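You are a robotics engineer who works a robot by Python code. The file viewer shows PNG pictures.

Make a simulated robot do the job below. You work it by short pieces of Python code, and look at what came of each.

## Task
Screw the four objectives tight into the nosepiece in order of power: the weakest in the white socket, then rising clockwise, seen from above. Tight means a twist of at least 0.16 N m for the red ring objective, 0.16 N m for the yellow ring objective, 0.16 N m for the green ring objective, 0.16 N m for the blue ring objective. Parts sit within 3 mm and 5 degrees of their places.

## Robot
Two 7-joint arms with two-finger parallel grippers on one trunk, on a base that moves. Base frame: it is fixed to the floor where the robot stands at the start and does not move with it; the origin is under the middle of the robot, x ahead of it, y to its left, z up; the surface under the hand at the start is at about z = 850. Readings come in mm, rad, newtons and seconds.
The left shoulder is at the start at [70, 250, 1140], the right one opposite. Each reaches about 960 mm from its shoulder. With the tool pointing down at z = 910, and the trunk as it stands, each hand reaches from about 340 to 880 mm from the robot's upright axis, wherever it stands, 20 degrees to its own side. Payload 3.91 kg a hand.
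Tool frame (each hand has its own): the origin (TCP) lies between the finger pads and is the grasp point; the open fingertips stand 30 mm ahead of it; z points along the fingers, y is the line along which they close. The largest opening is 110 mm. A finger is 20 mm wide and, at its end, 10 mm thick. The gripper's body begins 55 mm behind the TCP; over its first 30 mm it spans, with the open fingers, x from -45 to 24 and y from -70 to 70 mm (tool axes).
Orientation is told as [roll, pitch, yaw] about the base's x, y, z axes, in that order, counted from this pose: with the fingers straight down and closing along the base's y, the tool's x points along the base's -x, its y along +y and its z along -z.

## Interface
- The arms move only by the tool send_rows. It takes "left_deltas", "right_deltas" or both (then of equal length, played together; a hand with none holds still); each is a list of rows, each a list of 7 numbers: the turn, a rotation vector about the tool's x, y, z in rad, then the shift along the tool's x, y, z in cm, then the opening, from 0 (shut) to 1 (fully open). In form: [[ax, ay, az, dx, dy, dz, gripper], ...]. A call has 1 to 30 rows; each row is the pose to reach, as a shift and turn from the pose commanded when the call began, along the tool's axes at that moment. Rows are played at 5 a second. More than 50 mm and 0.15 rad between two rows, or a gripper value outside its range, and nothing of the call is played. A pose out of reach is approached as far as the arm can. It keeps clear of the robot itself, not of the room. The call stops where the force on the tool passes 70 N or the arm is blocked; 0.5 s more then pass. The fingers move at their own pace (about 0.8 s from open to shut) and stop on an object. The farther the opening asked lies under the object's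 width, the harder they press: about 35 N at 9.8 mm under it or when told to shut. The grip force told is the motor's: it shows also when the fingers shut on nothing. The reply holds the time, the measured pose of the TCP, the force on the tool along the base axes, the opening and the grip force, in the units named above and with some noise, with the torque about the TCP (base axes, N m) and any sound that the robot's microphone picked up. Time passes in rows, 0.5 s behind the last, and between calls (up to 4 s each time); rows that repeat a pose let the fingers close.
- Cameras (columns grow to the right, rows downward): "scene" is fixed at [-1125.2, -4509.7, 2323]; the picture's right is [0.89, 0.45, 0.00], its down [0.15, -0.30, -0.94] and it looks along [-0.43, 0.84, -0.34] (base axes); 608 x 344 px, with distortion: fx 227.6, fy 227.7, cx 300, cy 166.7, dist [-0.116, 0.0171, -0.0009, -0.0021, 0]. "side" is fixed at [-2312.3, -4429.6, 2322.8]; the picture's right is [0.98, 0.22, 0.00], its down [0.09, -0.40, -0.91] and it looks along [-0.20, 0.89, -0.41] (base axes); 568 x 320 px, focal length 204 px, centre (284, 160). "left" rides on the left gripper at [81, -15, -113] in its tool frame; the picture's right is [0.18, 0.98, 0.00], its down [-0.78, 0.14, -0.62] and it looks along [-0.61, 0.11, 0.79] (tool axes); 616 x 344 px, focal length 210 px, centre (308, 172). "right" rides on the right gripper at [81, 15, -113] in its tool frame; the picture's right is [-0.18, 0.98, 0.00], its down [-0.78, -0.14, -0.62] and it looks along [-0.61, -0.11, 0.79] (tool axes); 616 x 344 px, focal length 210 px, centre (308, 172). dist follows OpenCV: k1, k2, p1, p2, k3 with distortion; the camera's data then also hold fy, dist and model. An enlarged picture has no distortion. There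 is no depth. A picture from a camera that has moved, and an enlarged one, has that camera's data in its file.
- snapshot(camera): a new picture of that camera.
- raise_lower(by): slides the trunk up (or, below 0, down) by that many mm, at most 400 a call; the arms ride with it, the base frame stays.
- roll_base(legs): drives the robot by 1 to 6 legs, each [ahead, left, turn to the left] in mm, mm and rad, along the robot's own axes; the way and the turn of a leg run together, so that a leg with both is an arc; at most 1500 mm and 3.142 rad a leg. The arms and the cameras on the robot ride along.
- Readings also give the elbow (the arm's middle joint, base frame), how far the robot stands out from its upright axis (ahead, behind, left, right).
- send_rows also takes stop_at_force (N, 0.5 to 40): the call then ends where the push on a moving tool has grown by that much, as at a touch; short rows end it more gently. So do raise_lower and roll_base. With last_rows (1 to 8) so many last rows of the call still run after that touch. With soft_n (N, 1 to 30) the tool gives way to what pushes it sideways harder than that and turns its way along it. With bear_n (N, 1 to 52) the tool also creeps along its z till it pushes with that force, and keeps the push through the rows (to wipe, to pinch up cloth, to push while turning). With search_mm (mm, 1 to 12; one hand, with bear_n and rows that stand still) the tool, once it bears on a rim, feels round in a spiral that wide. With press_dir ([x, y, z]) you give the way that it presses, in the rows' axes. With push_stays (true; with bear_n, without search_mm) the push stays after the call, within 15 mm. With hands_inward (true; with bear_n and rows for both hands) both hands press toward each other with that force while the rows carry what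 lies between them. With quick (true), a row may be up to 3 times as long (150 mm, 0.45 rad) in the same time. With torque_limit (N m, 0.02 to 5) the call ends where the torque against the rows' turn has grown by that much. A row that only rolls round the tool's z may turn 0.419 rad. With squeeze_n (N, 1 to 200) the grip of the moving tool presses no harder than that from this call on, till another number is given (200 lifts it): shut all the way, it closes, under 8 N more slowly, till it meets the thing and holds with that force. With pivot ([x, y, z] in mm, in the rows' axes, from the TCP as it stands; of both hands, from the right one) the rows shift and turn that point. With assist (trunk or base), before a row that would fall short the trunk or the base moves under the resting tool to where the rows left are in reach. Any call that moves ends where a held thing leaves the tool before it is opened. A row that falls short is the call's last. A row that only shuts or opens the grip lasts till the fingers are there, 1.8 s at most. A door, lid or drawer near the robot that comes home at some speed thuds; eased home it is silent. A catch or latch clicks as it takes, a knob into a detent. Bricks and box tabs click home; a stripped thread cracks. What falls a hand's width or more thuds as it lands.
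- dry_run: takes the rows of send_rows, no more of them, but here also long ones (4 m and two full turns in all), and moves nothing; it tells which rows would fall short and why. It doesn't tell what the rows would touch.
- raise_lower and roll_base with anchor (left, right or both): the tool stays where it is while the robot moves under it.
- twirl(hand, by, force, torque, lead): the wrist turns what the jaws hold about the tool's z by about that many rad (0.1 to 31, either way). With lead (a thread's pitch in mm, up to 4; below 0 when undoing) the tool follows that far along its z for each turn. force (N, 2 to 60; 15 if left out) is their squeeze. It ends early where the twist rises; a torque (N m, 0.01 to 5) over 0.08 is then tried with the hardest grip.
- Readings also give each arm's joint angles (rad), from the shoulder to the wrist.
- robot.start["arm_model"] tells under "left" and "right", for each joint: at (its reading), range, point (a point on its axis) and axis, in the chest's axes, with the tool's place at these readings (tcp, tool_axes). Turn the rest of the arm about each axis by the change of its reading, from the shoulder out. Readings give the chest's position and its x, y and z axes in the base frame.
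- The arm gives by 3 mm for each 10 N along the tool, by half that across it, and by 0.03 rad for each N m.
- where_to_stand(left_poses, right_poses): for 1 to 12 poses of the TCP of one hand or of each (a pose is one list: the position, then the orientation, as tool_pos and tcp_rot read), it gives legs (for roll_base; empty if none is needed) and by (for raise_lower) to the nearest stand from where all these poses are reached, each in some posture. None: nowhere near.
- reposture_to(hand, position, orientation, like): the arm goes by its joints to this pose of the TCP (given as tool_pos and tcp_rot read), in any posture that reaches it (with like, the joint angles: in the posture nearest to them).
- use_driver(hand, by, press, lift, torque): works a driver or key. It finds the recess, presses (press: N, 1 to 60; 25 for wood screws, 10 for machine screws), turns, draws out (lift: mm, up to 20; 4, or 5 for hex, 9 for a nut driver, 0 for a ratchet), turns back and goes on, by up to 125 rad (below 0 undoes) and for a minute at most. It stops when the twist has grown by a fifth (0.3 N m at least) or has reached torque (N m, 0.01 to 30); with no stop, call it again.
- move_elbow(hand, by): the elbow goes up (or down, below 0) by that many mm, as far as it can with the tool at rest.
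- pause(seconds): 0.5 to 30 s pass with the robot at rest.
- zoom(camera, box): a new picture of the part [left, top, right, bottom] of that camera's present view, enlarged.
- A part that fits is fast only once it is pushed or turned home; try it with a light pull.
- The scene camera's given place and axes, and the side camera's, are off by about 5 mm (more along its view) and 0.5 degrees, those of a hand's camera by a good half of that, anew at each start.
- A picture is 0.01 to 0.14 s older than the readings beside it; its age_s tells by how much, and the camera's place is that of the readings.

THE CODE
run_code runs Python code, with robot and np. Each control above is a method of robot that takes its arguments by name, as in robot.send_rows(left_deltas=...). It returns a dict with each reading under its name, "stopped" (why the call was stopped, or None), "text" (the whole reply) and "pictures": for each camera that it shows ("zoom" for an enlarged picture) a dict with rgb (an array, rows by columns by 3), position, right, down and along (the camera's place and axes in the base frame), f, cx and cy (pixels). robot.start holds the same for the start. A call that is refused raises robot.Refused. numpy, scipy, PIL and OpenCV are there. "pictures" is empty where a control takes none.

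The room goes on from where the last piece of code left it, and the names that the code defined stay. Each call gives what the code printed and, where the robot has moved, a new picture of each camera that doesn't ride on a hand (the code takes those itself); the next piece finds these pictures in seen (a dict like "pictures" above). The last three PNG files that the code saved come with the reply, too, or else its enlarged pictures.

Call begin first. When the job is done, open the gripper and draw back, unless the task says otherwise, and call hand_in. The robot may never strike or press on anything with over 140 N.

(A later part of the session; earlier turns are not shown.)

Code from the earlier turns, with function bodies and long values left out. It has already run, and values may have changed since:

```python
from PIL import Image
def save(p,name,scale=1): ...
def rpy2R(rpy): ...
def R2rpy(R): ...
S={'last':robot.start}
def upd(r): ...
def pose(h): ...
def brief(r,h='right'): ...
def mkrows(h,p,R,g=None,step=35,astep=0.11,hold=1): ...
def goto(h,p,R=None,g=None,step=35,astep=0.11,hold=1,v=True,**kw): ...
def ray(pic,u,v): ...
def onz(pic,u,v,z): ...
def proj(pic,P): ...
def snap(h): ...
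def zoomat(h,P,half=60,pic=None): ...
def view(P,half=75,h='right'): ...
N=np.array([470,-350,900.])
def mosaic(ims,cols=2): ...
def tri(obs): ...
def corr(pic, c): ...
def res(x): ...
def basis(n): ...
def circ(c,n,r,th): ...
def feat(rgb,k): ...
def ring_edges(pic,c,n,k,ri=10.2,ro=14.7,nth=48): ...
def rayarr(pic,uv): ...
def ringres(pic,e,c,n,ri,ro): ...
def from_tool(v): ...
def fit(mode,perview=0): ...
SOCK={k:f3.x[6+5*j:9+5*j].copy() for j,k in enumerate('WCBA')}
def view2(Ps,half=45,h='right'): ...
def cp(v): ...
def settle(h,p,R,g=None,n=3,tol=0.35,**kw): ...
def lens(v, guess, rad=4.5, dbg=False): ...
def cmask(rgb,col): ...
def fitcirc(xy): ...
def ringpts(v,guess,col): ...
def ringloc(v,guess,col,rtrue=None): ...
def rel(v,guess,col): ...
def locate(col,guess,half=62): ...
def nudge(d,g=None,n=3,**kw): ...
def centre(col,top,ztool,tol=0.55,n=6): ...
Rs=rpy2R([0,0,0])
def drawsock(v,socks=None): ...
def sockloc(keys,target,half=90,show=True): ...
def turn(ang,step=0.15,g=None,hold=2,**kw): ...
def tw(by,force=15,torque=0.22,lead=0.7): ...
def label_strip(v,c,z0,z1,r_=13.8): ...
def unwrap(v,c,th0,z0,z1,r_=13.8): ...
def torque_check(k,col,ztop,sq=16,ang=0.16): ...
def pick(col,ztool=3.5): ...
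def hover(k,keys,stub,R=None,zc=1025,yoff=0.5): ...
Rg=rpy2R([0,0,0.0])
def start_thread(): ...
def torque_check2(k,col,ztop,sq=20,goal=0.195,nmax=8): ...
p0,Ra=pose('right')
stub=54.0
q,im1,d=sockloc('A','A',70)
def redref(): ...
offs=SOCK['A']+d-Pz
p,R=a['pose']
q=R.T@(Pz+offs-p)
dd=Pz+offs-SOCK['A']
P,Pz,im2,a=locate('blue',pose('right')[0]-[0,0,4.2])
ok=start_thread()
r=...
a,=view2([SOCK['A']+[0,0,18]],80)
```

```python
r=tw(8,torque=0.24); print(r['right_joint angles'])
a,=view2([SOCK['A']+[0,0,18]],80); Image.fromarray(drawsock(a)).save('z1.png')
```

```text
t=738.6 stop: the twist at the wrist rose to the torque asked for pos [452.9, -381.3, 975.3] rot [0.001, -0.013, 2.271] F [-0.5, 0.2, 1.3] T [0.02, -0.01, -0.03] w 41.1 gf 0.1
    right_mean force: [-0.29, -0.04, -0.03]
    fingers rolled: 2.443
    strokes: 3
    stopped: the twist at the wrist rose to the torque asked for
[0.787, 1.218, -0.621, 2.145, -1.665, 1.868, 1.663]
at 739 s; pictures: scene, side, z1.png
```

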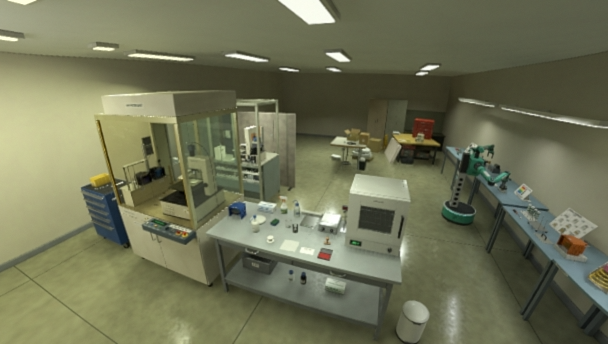

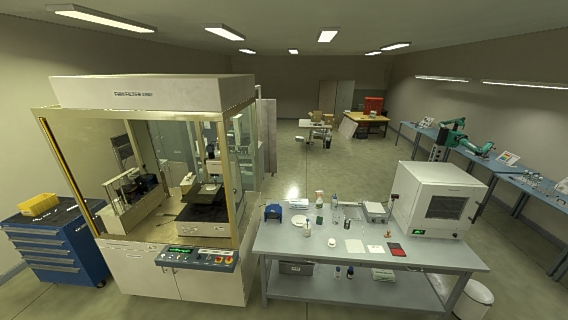

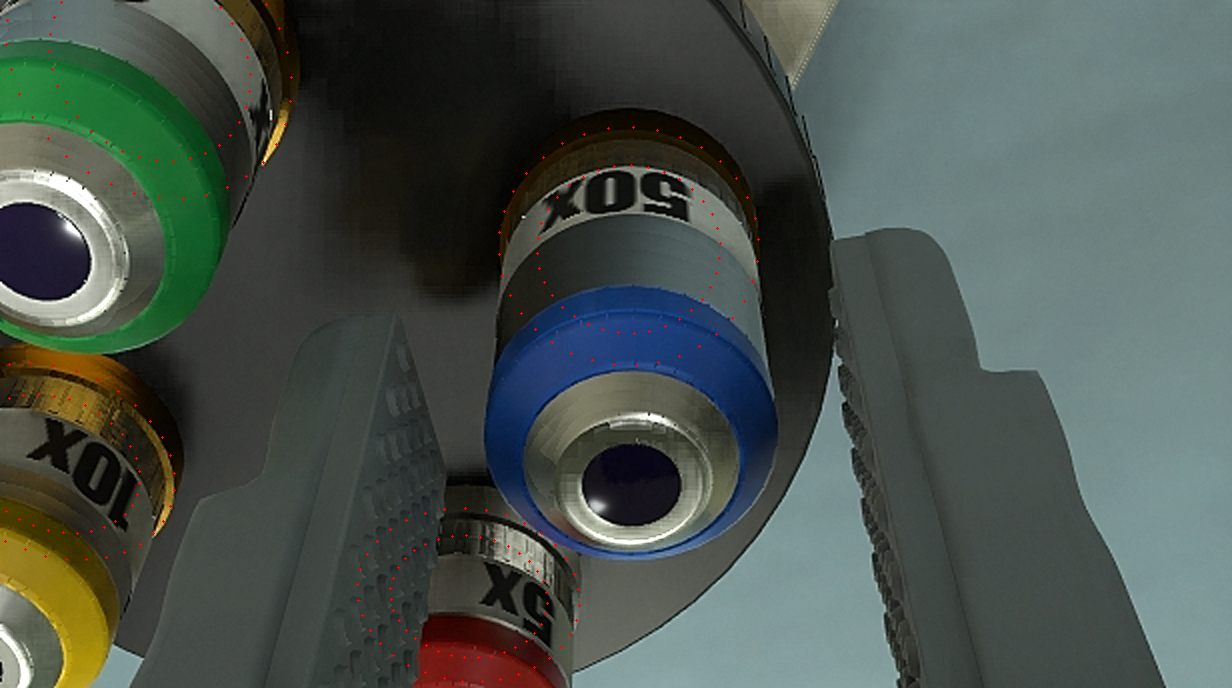

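```python
q,_,_=centre('blue',np.r_[SOCK['A'][:2],968.0],6.8,tol=0.7,n=4)
im=torque_check2('A','blue',968.0,sq=20); Image.fromarray(im).save('z1.png')
```

```text
blue at [ 451.748 -381.178  968.   ] r 9.82 e 0.04 size-based [ 451.72  -381.13   967.916] | in tool [-0.74   0.795  7.311] [-0.795  0.785  7.395]
   blue at [ 451.805 -381.149  968.   ] r 9.82 e 0.04 size-based [ 451.763 -381.077  967.875] | in tool [-0.726  0.733  7.311] [-0.807  0.718  7.437]
   blue at [ 451.786 -383.027  968.   ] r 9.71 e 0.04 size-based [ 451.282 -382.142  966.478] | in tool [1.154 0.145 5.186] [ 0.173 -0.042  6.72 ]
   blue at [ 451.791 -383.041  968.   ] r 9.70 e 0.04 size-based [ 451.266 -382.118  966.412] | in tool [1.168 0.149 5.185] [ 0.144 -0.046  6.786]
off [ 0.656 -0.448 -0.814]
   blue at [ 451.802 -382.966  968.   ] r 9.69 e 0.04 size-based [ 451.223 -381.949  966.25 ] | in tool [1.194 0.156 5.185] [ 0.066 -0.058  6.95 ]
t=746.3 stop: None pos [450.9, -381.5, 973.4] rot [0.003, -0.012, 2.272] F [0.0, 0.3, 2.3] T [-0.01, -0.01, 0.02] w 26.0 gf 20.2
0.03 yaw 2.248 T [0.3, 0.3, 0.28, 0.31] mean 0.297 gf 20.4 []
t=749.9 stop: None pos [450.7, -381.9, 973.9] rot [0.004, -0.015, 2.239] F [0.0, -0.1, 0.4] T [0.01, 0.0, 0.01] w 41.1 gf 0.0
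t=750.6 stop: None pos [451.8, -380.8, 974.3] rot [0.006, -0.016, 2.264] F [0.5, 0.4, 0.0] T [0.0, 0.0, 0.0] w 41.1 gf 0.0
    right_mean force: [0.02, 0.06, 0.18]
    right joints allow a turn about the tool's z of: [1.222, -4.538]
   blue at [ 451.483 -380.631  968.   ] r 9.74 e 0.05 size-based [ 451.124 -380.007  966.937] | in tool [-0.154  0.161  6.404] [-0.845  0.032  7.478]
at 751 s; pictures: scene, side, z1.png
```

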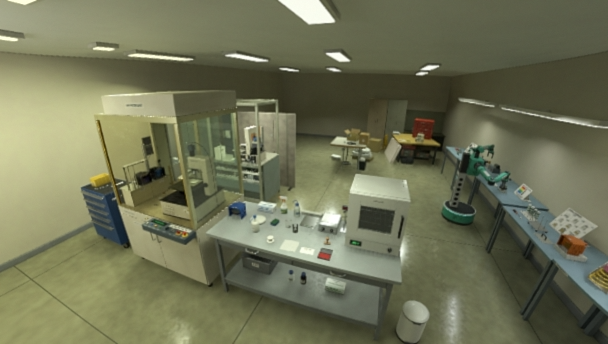

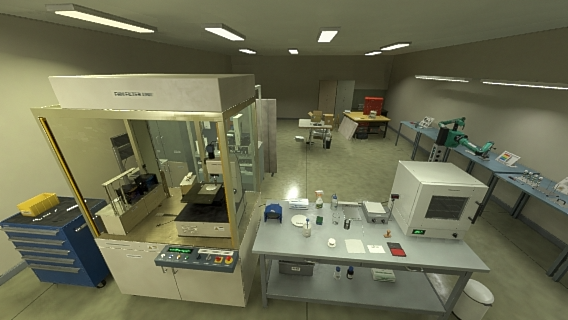

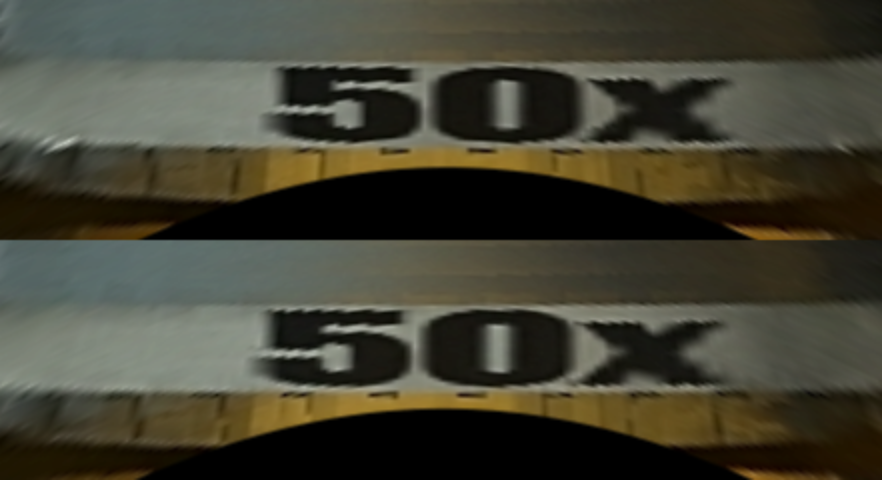

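```python
p0,Ra=pose('right')
goto('right',p0+[0,0,75],step=15)
goto('right',[480,-352,1060],rpy2R([0,0,-2.0]),g=1.0)
goto('right',[500,-352,1060],rpy2R([0,0,0]),hold=2)
for col,k,z_ in (('red','W',952.3),('yellow','C',958.8),('green','B',963.2),('blue','A',967.5)):
    P,Pz,im,a=locate(col,np.r_[SOCK[k][:2],z_],52); print('      socket',SOCK[k][:2])
a,=view2([N+[5,0,45]],95); Image.fromarray(a['z']['rgb'][::-1,::-1]).resize((1232,688),Image.LANCZOS).save('z1.png')
Rt=rpy2R([0,-0.8,-0.1])
print(robot.dry_run(right_deltas=mkrows('right',[560,-480,1040],Rt))['text'])
print(robot.dry_run(right_deltas=mkrows('right',[480,-220,1000],rpy2R([0,-0.8,-1.3])))['text'])
```

```text
t=752.9 stop: None pos [451.8, -381.3, 1050.4] rot [0.004, -0.016, 2.264] F [-0.9, 0.7, -0.7] T [0.01, 0.0, 0.0] w 41.1 gf 0.1
t=757.2 stop: None pos [479.2, -352.5, 1060.1] rot [0.01, 0.003, -1.993] F [-1.1, -0.6, -0.3] T [0.01, 0.02, 0.04] w 109.9 gf 0.1
t=761.5 stop: None pos [499.4, -351.9, 1059.6] rot [-0.004, 0.007, -0.005] F [0.6, 0.6, -0.1] T [0.03, -0.03, -0.05] w 109.9 gf 0.0
   red at [ 445.489 -328.955  952.3  ] r 9.80 e 0.03 size-based [ 445.565 -328.934  951.59 ] | in tool [ 53.254  22.998 107.716] [ 53.173  23.023 108.425]
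      socket [ 445.546 -328.567]
   yellow at [ 498.694 -322.491  958.8  ] r 9.79 e 0.04 size-based [ 498.998 -322.439  957.943] | in tool [  0.164  29.906 100.756] [ -0.147  29.965 101.611]
      socket [ 498.571 -321.982]
   green at [ 505.426 -375.941  963.2  ] r 9.72 e 0.04 size-based [ 506.355 -376.386  960.838] | in tool [ -7.013 -23.503  96.466] [ -7.965 -23.928  98.822]
      socket [ 505.167 -375.014]
   blue at [ 451.915 -382.38   967.5  ] r 9.78 e 0.03 size-based [ 452.059 -382.602  966.506] | in tool [ 46.471 -30.443  92.628] [ 46.316 -30.659  93.622]
      socket [ 452.128 -381.585]
every row is in reach
every row is in reach
at 764 s; pictures: scene, side, z1.png
```

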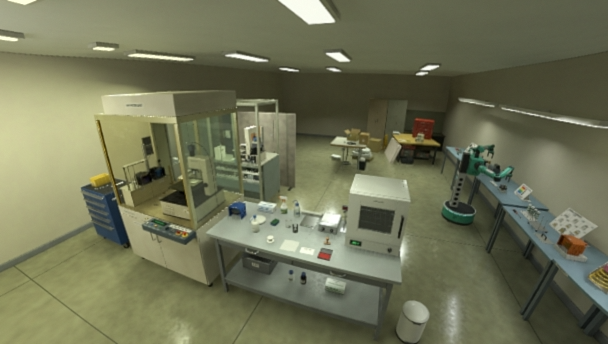

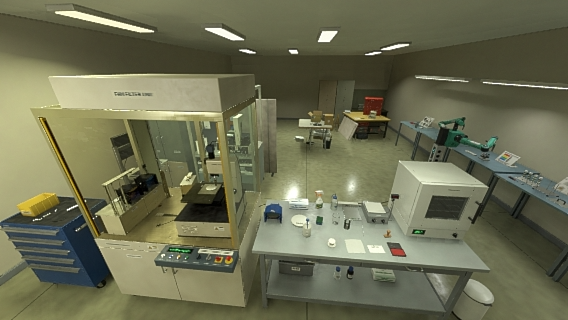

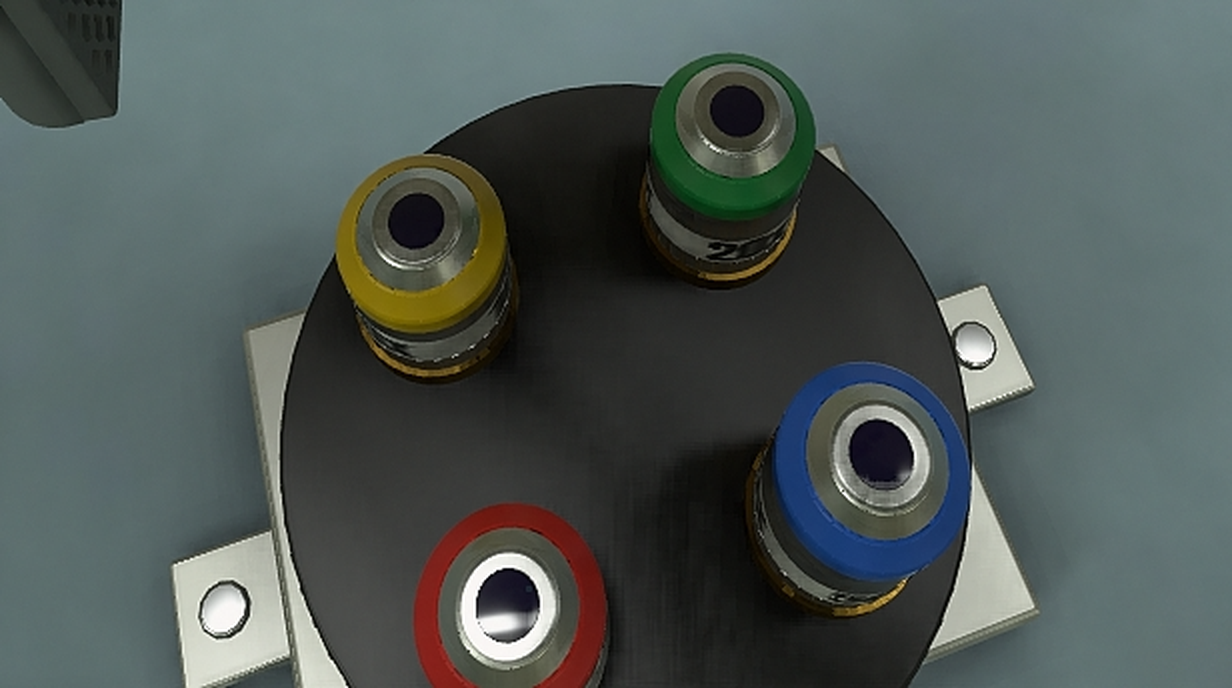

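```python
goto('right',[480,-200,1070],rpy2R([0,0,-0.5]))
Rt=rpy2R([0,-0.85,-1.2])
goto('right',[480,-200,1050],Rt)
goto('right',[480,-200,950],Rt,hold=2,stop_at_force=8)
a,=view2([N+[5,0,38]],66); Image.fromarray(np.clip(a['z']['rgb'][::-1,::-1]*1.3,0,255).astype(np.uint8)).resize((1232,688),Image.LANCZOS).save('z1.png'); save(a['pic'],'r.png',2)
```

```text
t=765.6 stop: None pos [478.7, -198.9, 1070.8] rot [0.005, 0.0, -0.492] F [-0.1, -0.5, 0.1] T [-0.02, 0.02, 0.04] w 109.9 gf 0.1
t=768.3 stop: None pos [479.3, -200.0, 1049.6] rot [-0.004, -0.853, -1.199] F [0.6, -0.7, 0.3] T [0.01, 0.0, 0.0] w 109.9 gf 0.1
t=773.5 stop: None pos [483.0, -201.1, 950.2] rot [-0.002, -0.851, -1.203] F [0.0, 0.6, -0.4] T [0.02, 0.0, 0.01] w 109.9 gf 0.0
at 774 s; pictures: scene, side, z1.png, r.png
```

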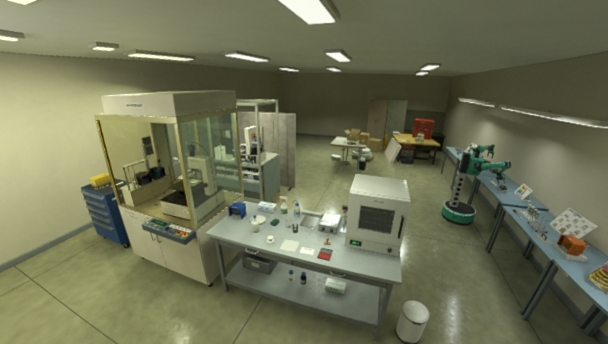

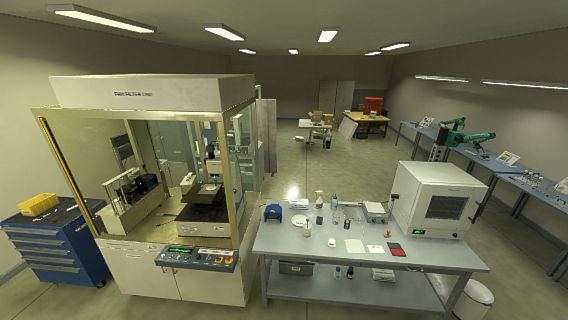

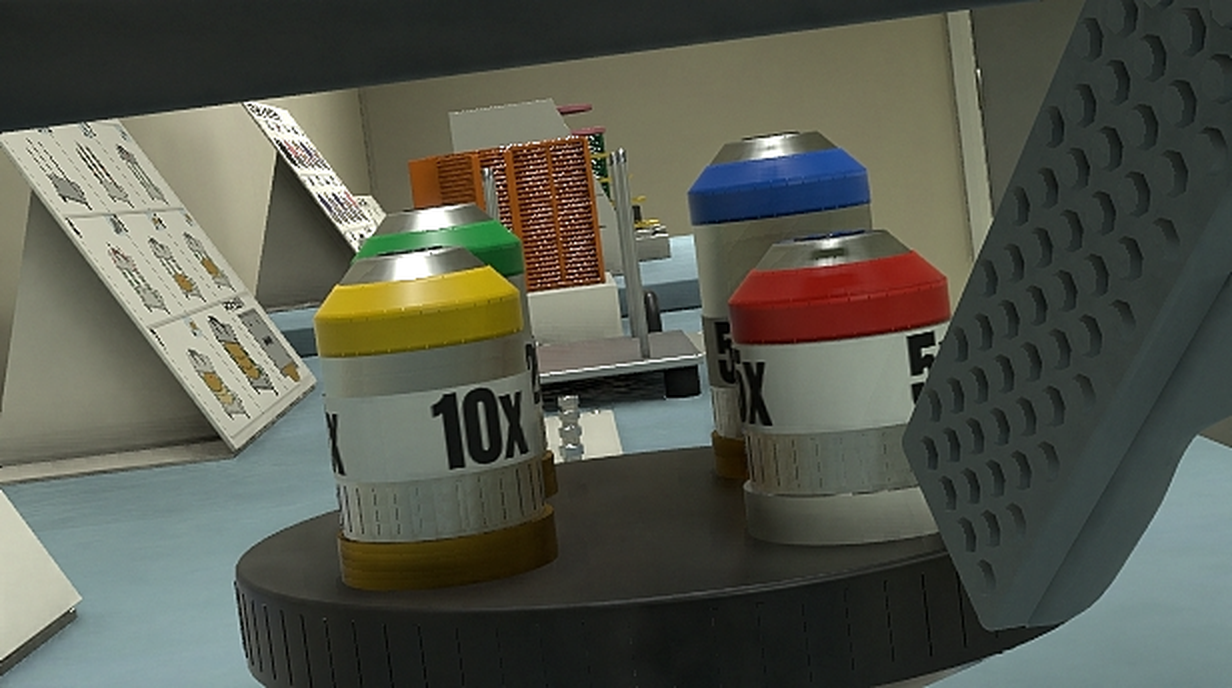

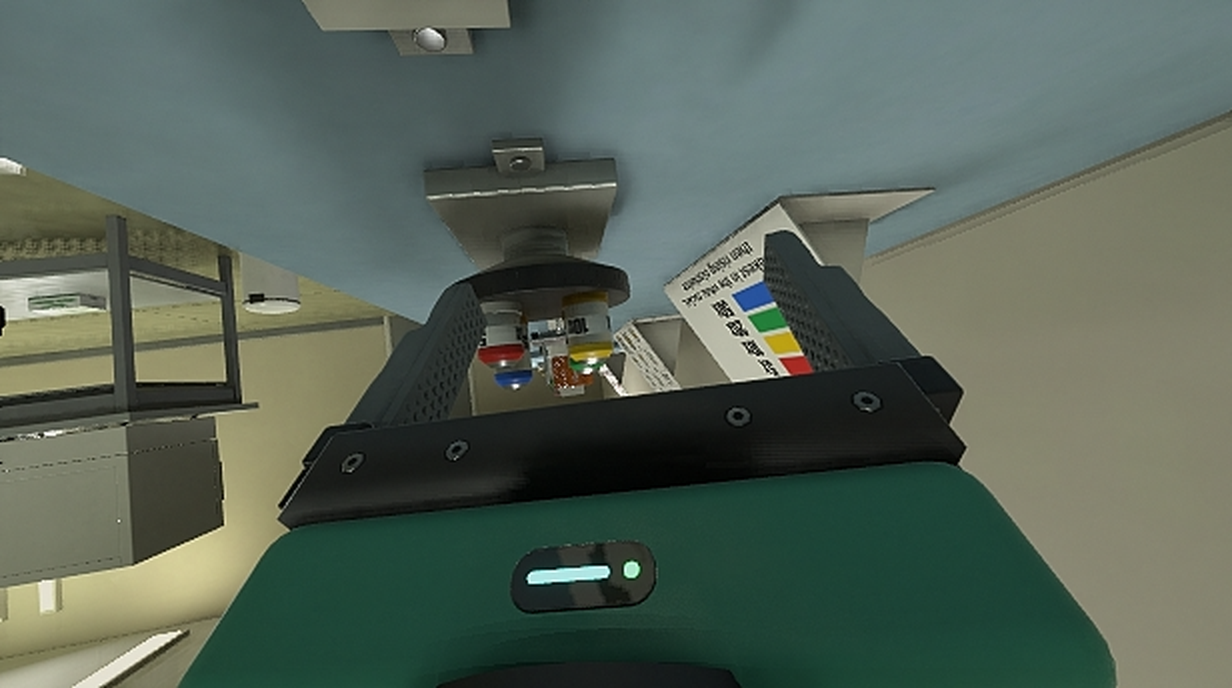

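```python
goto('right',[560,-215,955],rpy2R([0,-0.85,-1.75]),hold=2)
a,=view2([N+[5,0,38]],66); Image.fromarray(np.clip(a['z']['rgb'][::-1,::-1]*1.3,0,255).astype(np.uint8)).resize((1232,688),Image.LANCZOS).save('z1.png')
p0,Ra=pose('right')
goto('right',[540,-190,1090],Ra)
goto('right',[480,-200,1170],rpy2R([0,0,0]),g=1.0,hold=2)
save(snap('right'),'r.png',2)
z=robot.zoom(camera='scene',box=[480,168,535,203]); save(z['pictures']['zoom'],'z3.png',2)
```

```text
t=775.6 stop: None pos [558.6, -214.6, 955.3] rot [0.001, -0.847, -1.746] F [-0.4, 1.1, 0.4] T [0.02, -0.02, 0.01] w 109.9 gf 0.1
t=777.7 stop: None pos [540.7, -190.5, 1089.5] rot [0.004, -0.847, -1.747] F [0.0, -0.1, -0.2] T [0.01, 0.03, -0.04] w 109.9 gf 0.0
t=781.8 stop: None pos [479.4, -200.0, 1169.8] rot [0.008, 0.001, 0.002] F [-0.8, 0.0, 0.8] T [-0.03, 0.01, -0.01] w 109.9 gf 0.1
at 782 s; pictures: scene, side, z1.png, r.png, z3.png
```

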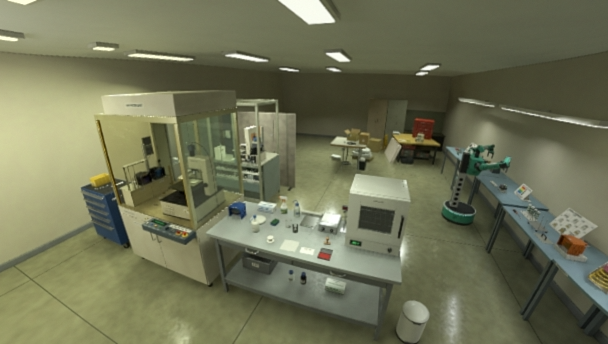

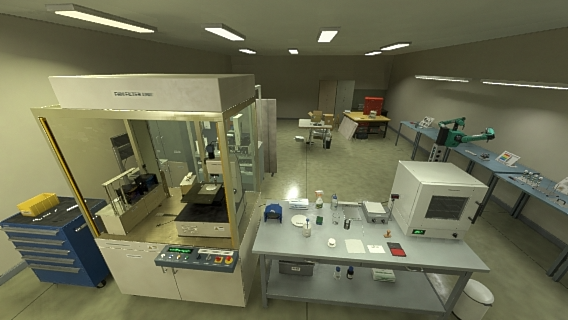

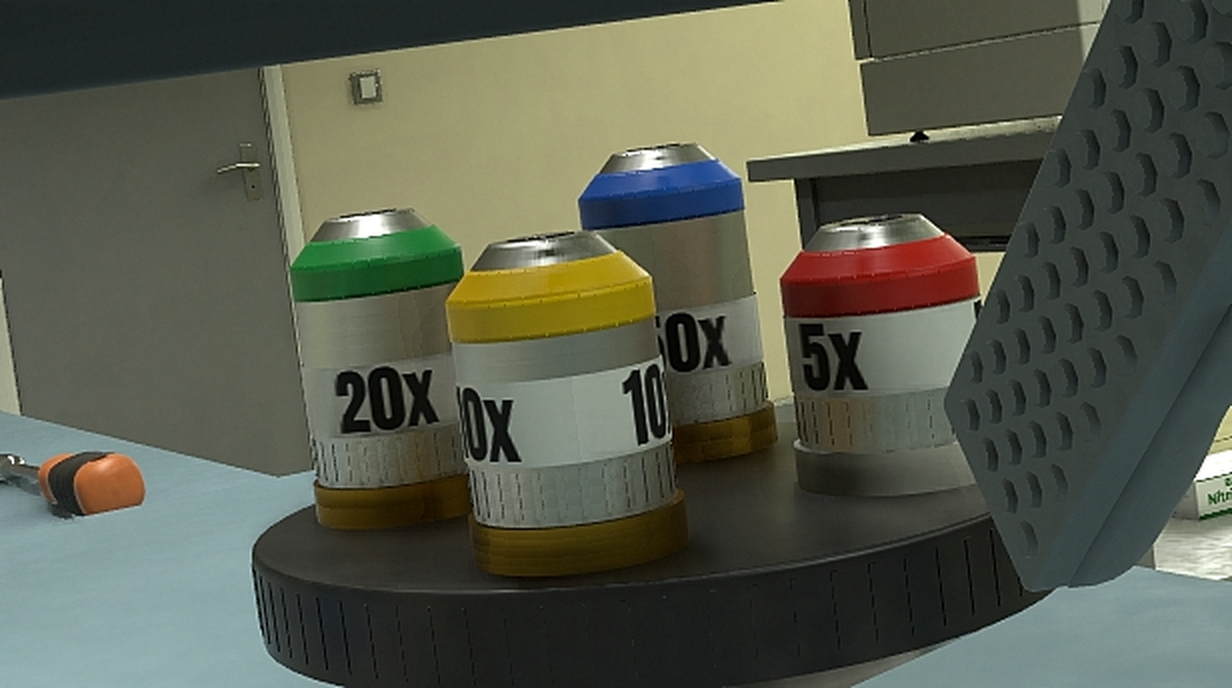

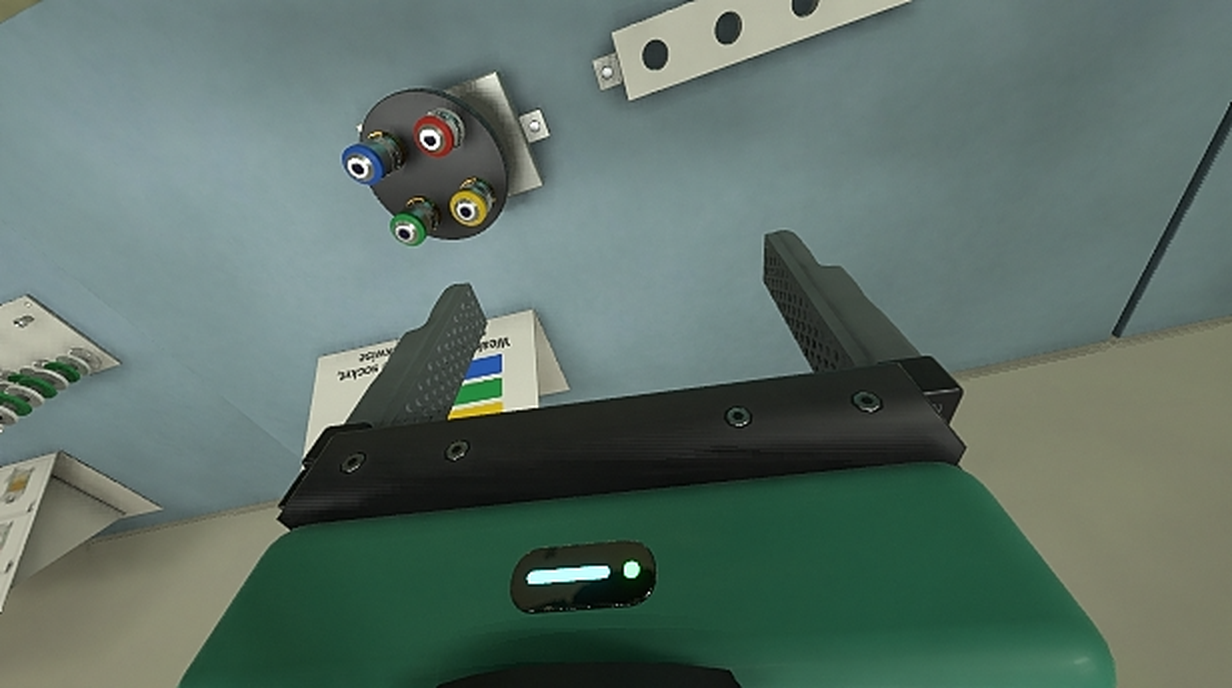

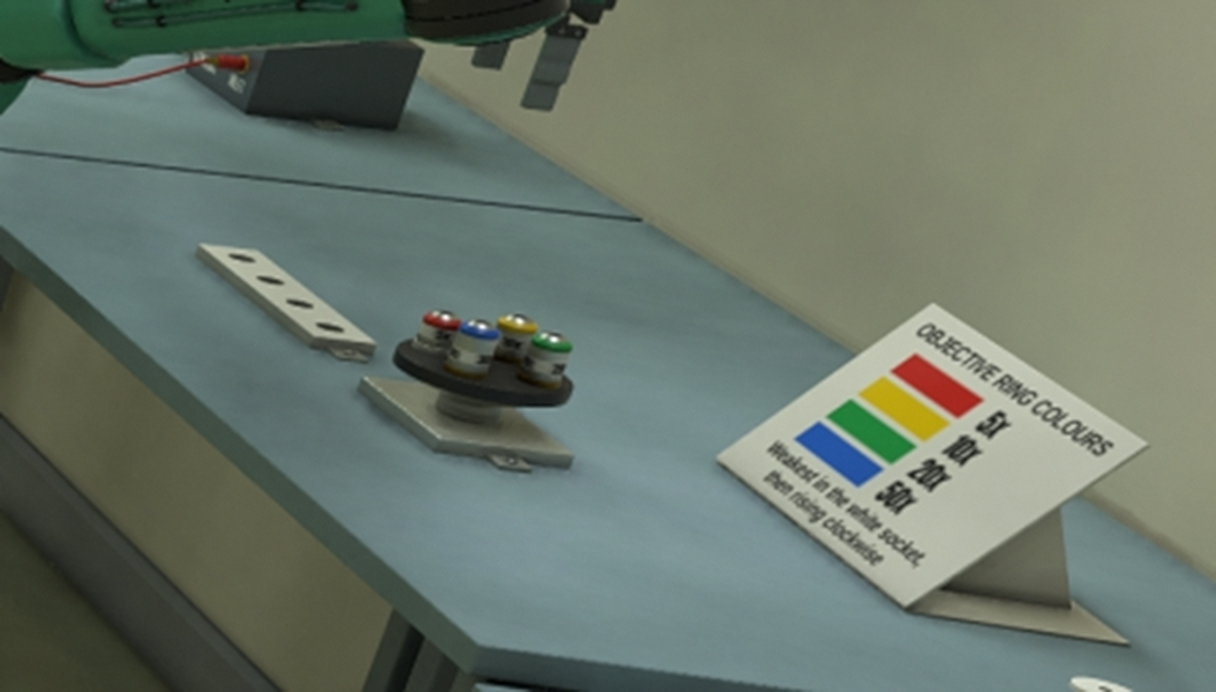

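Request:
hand_in()

```text
Handed in.
```

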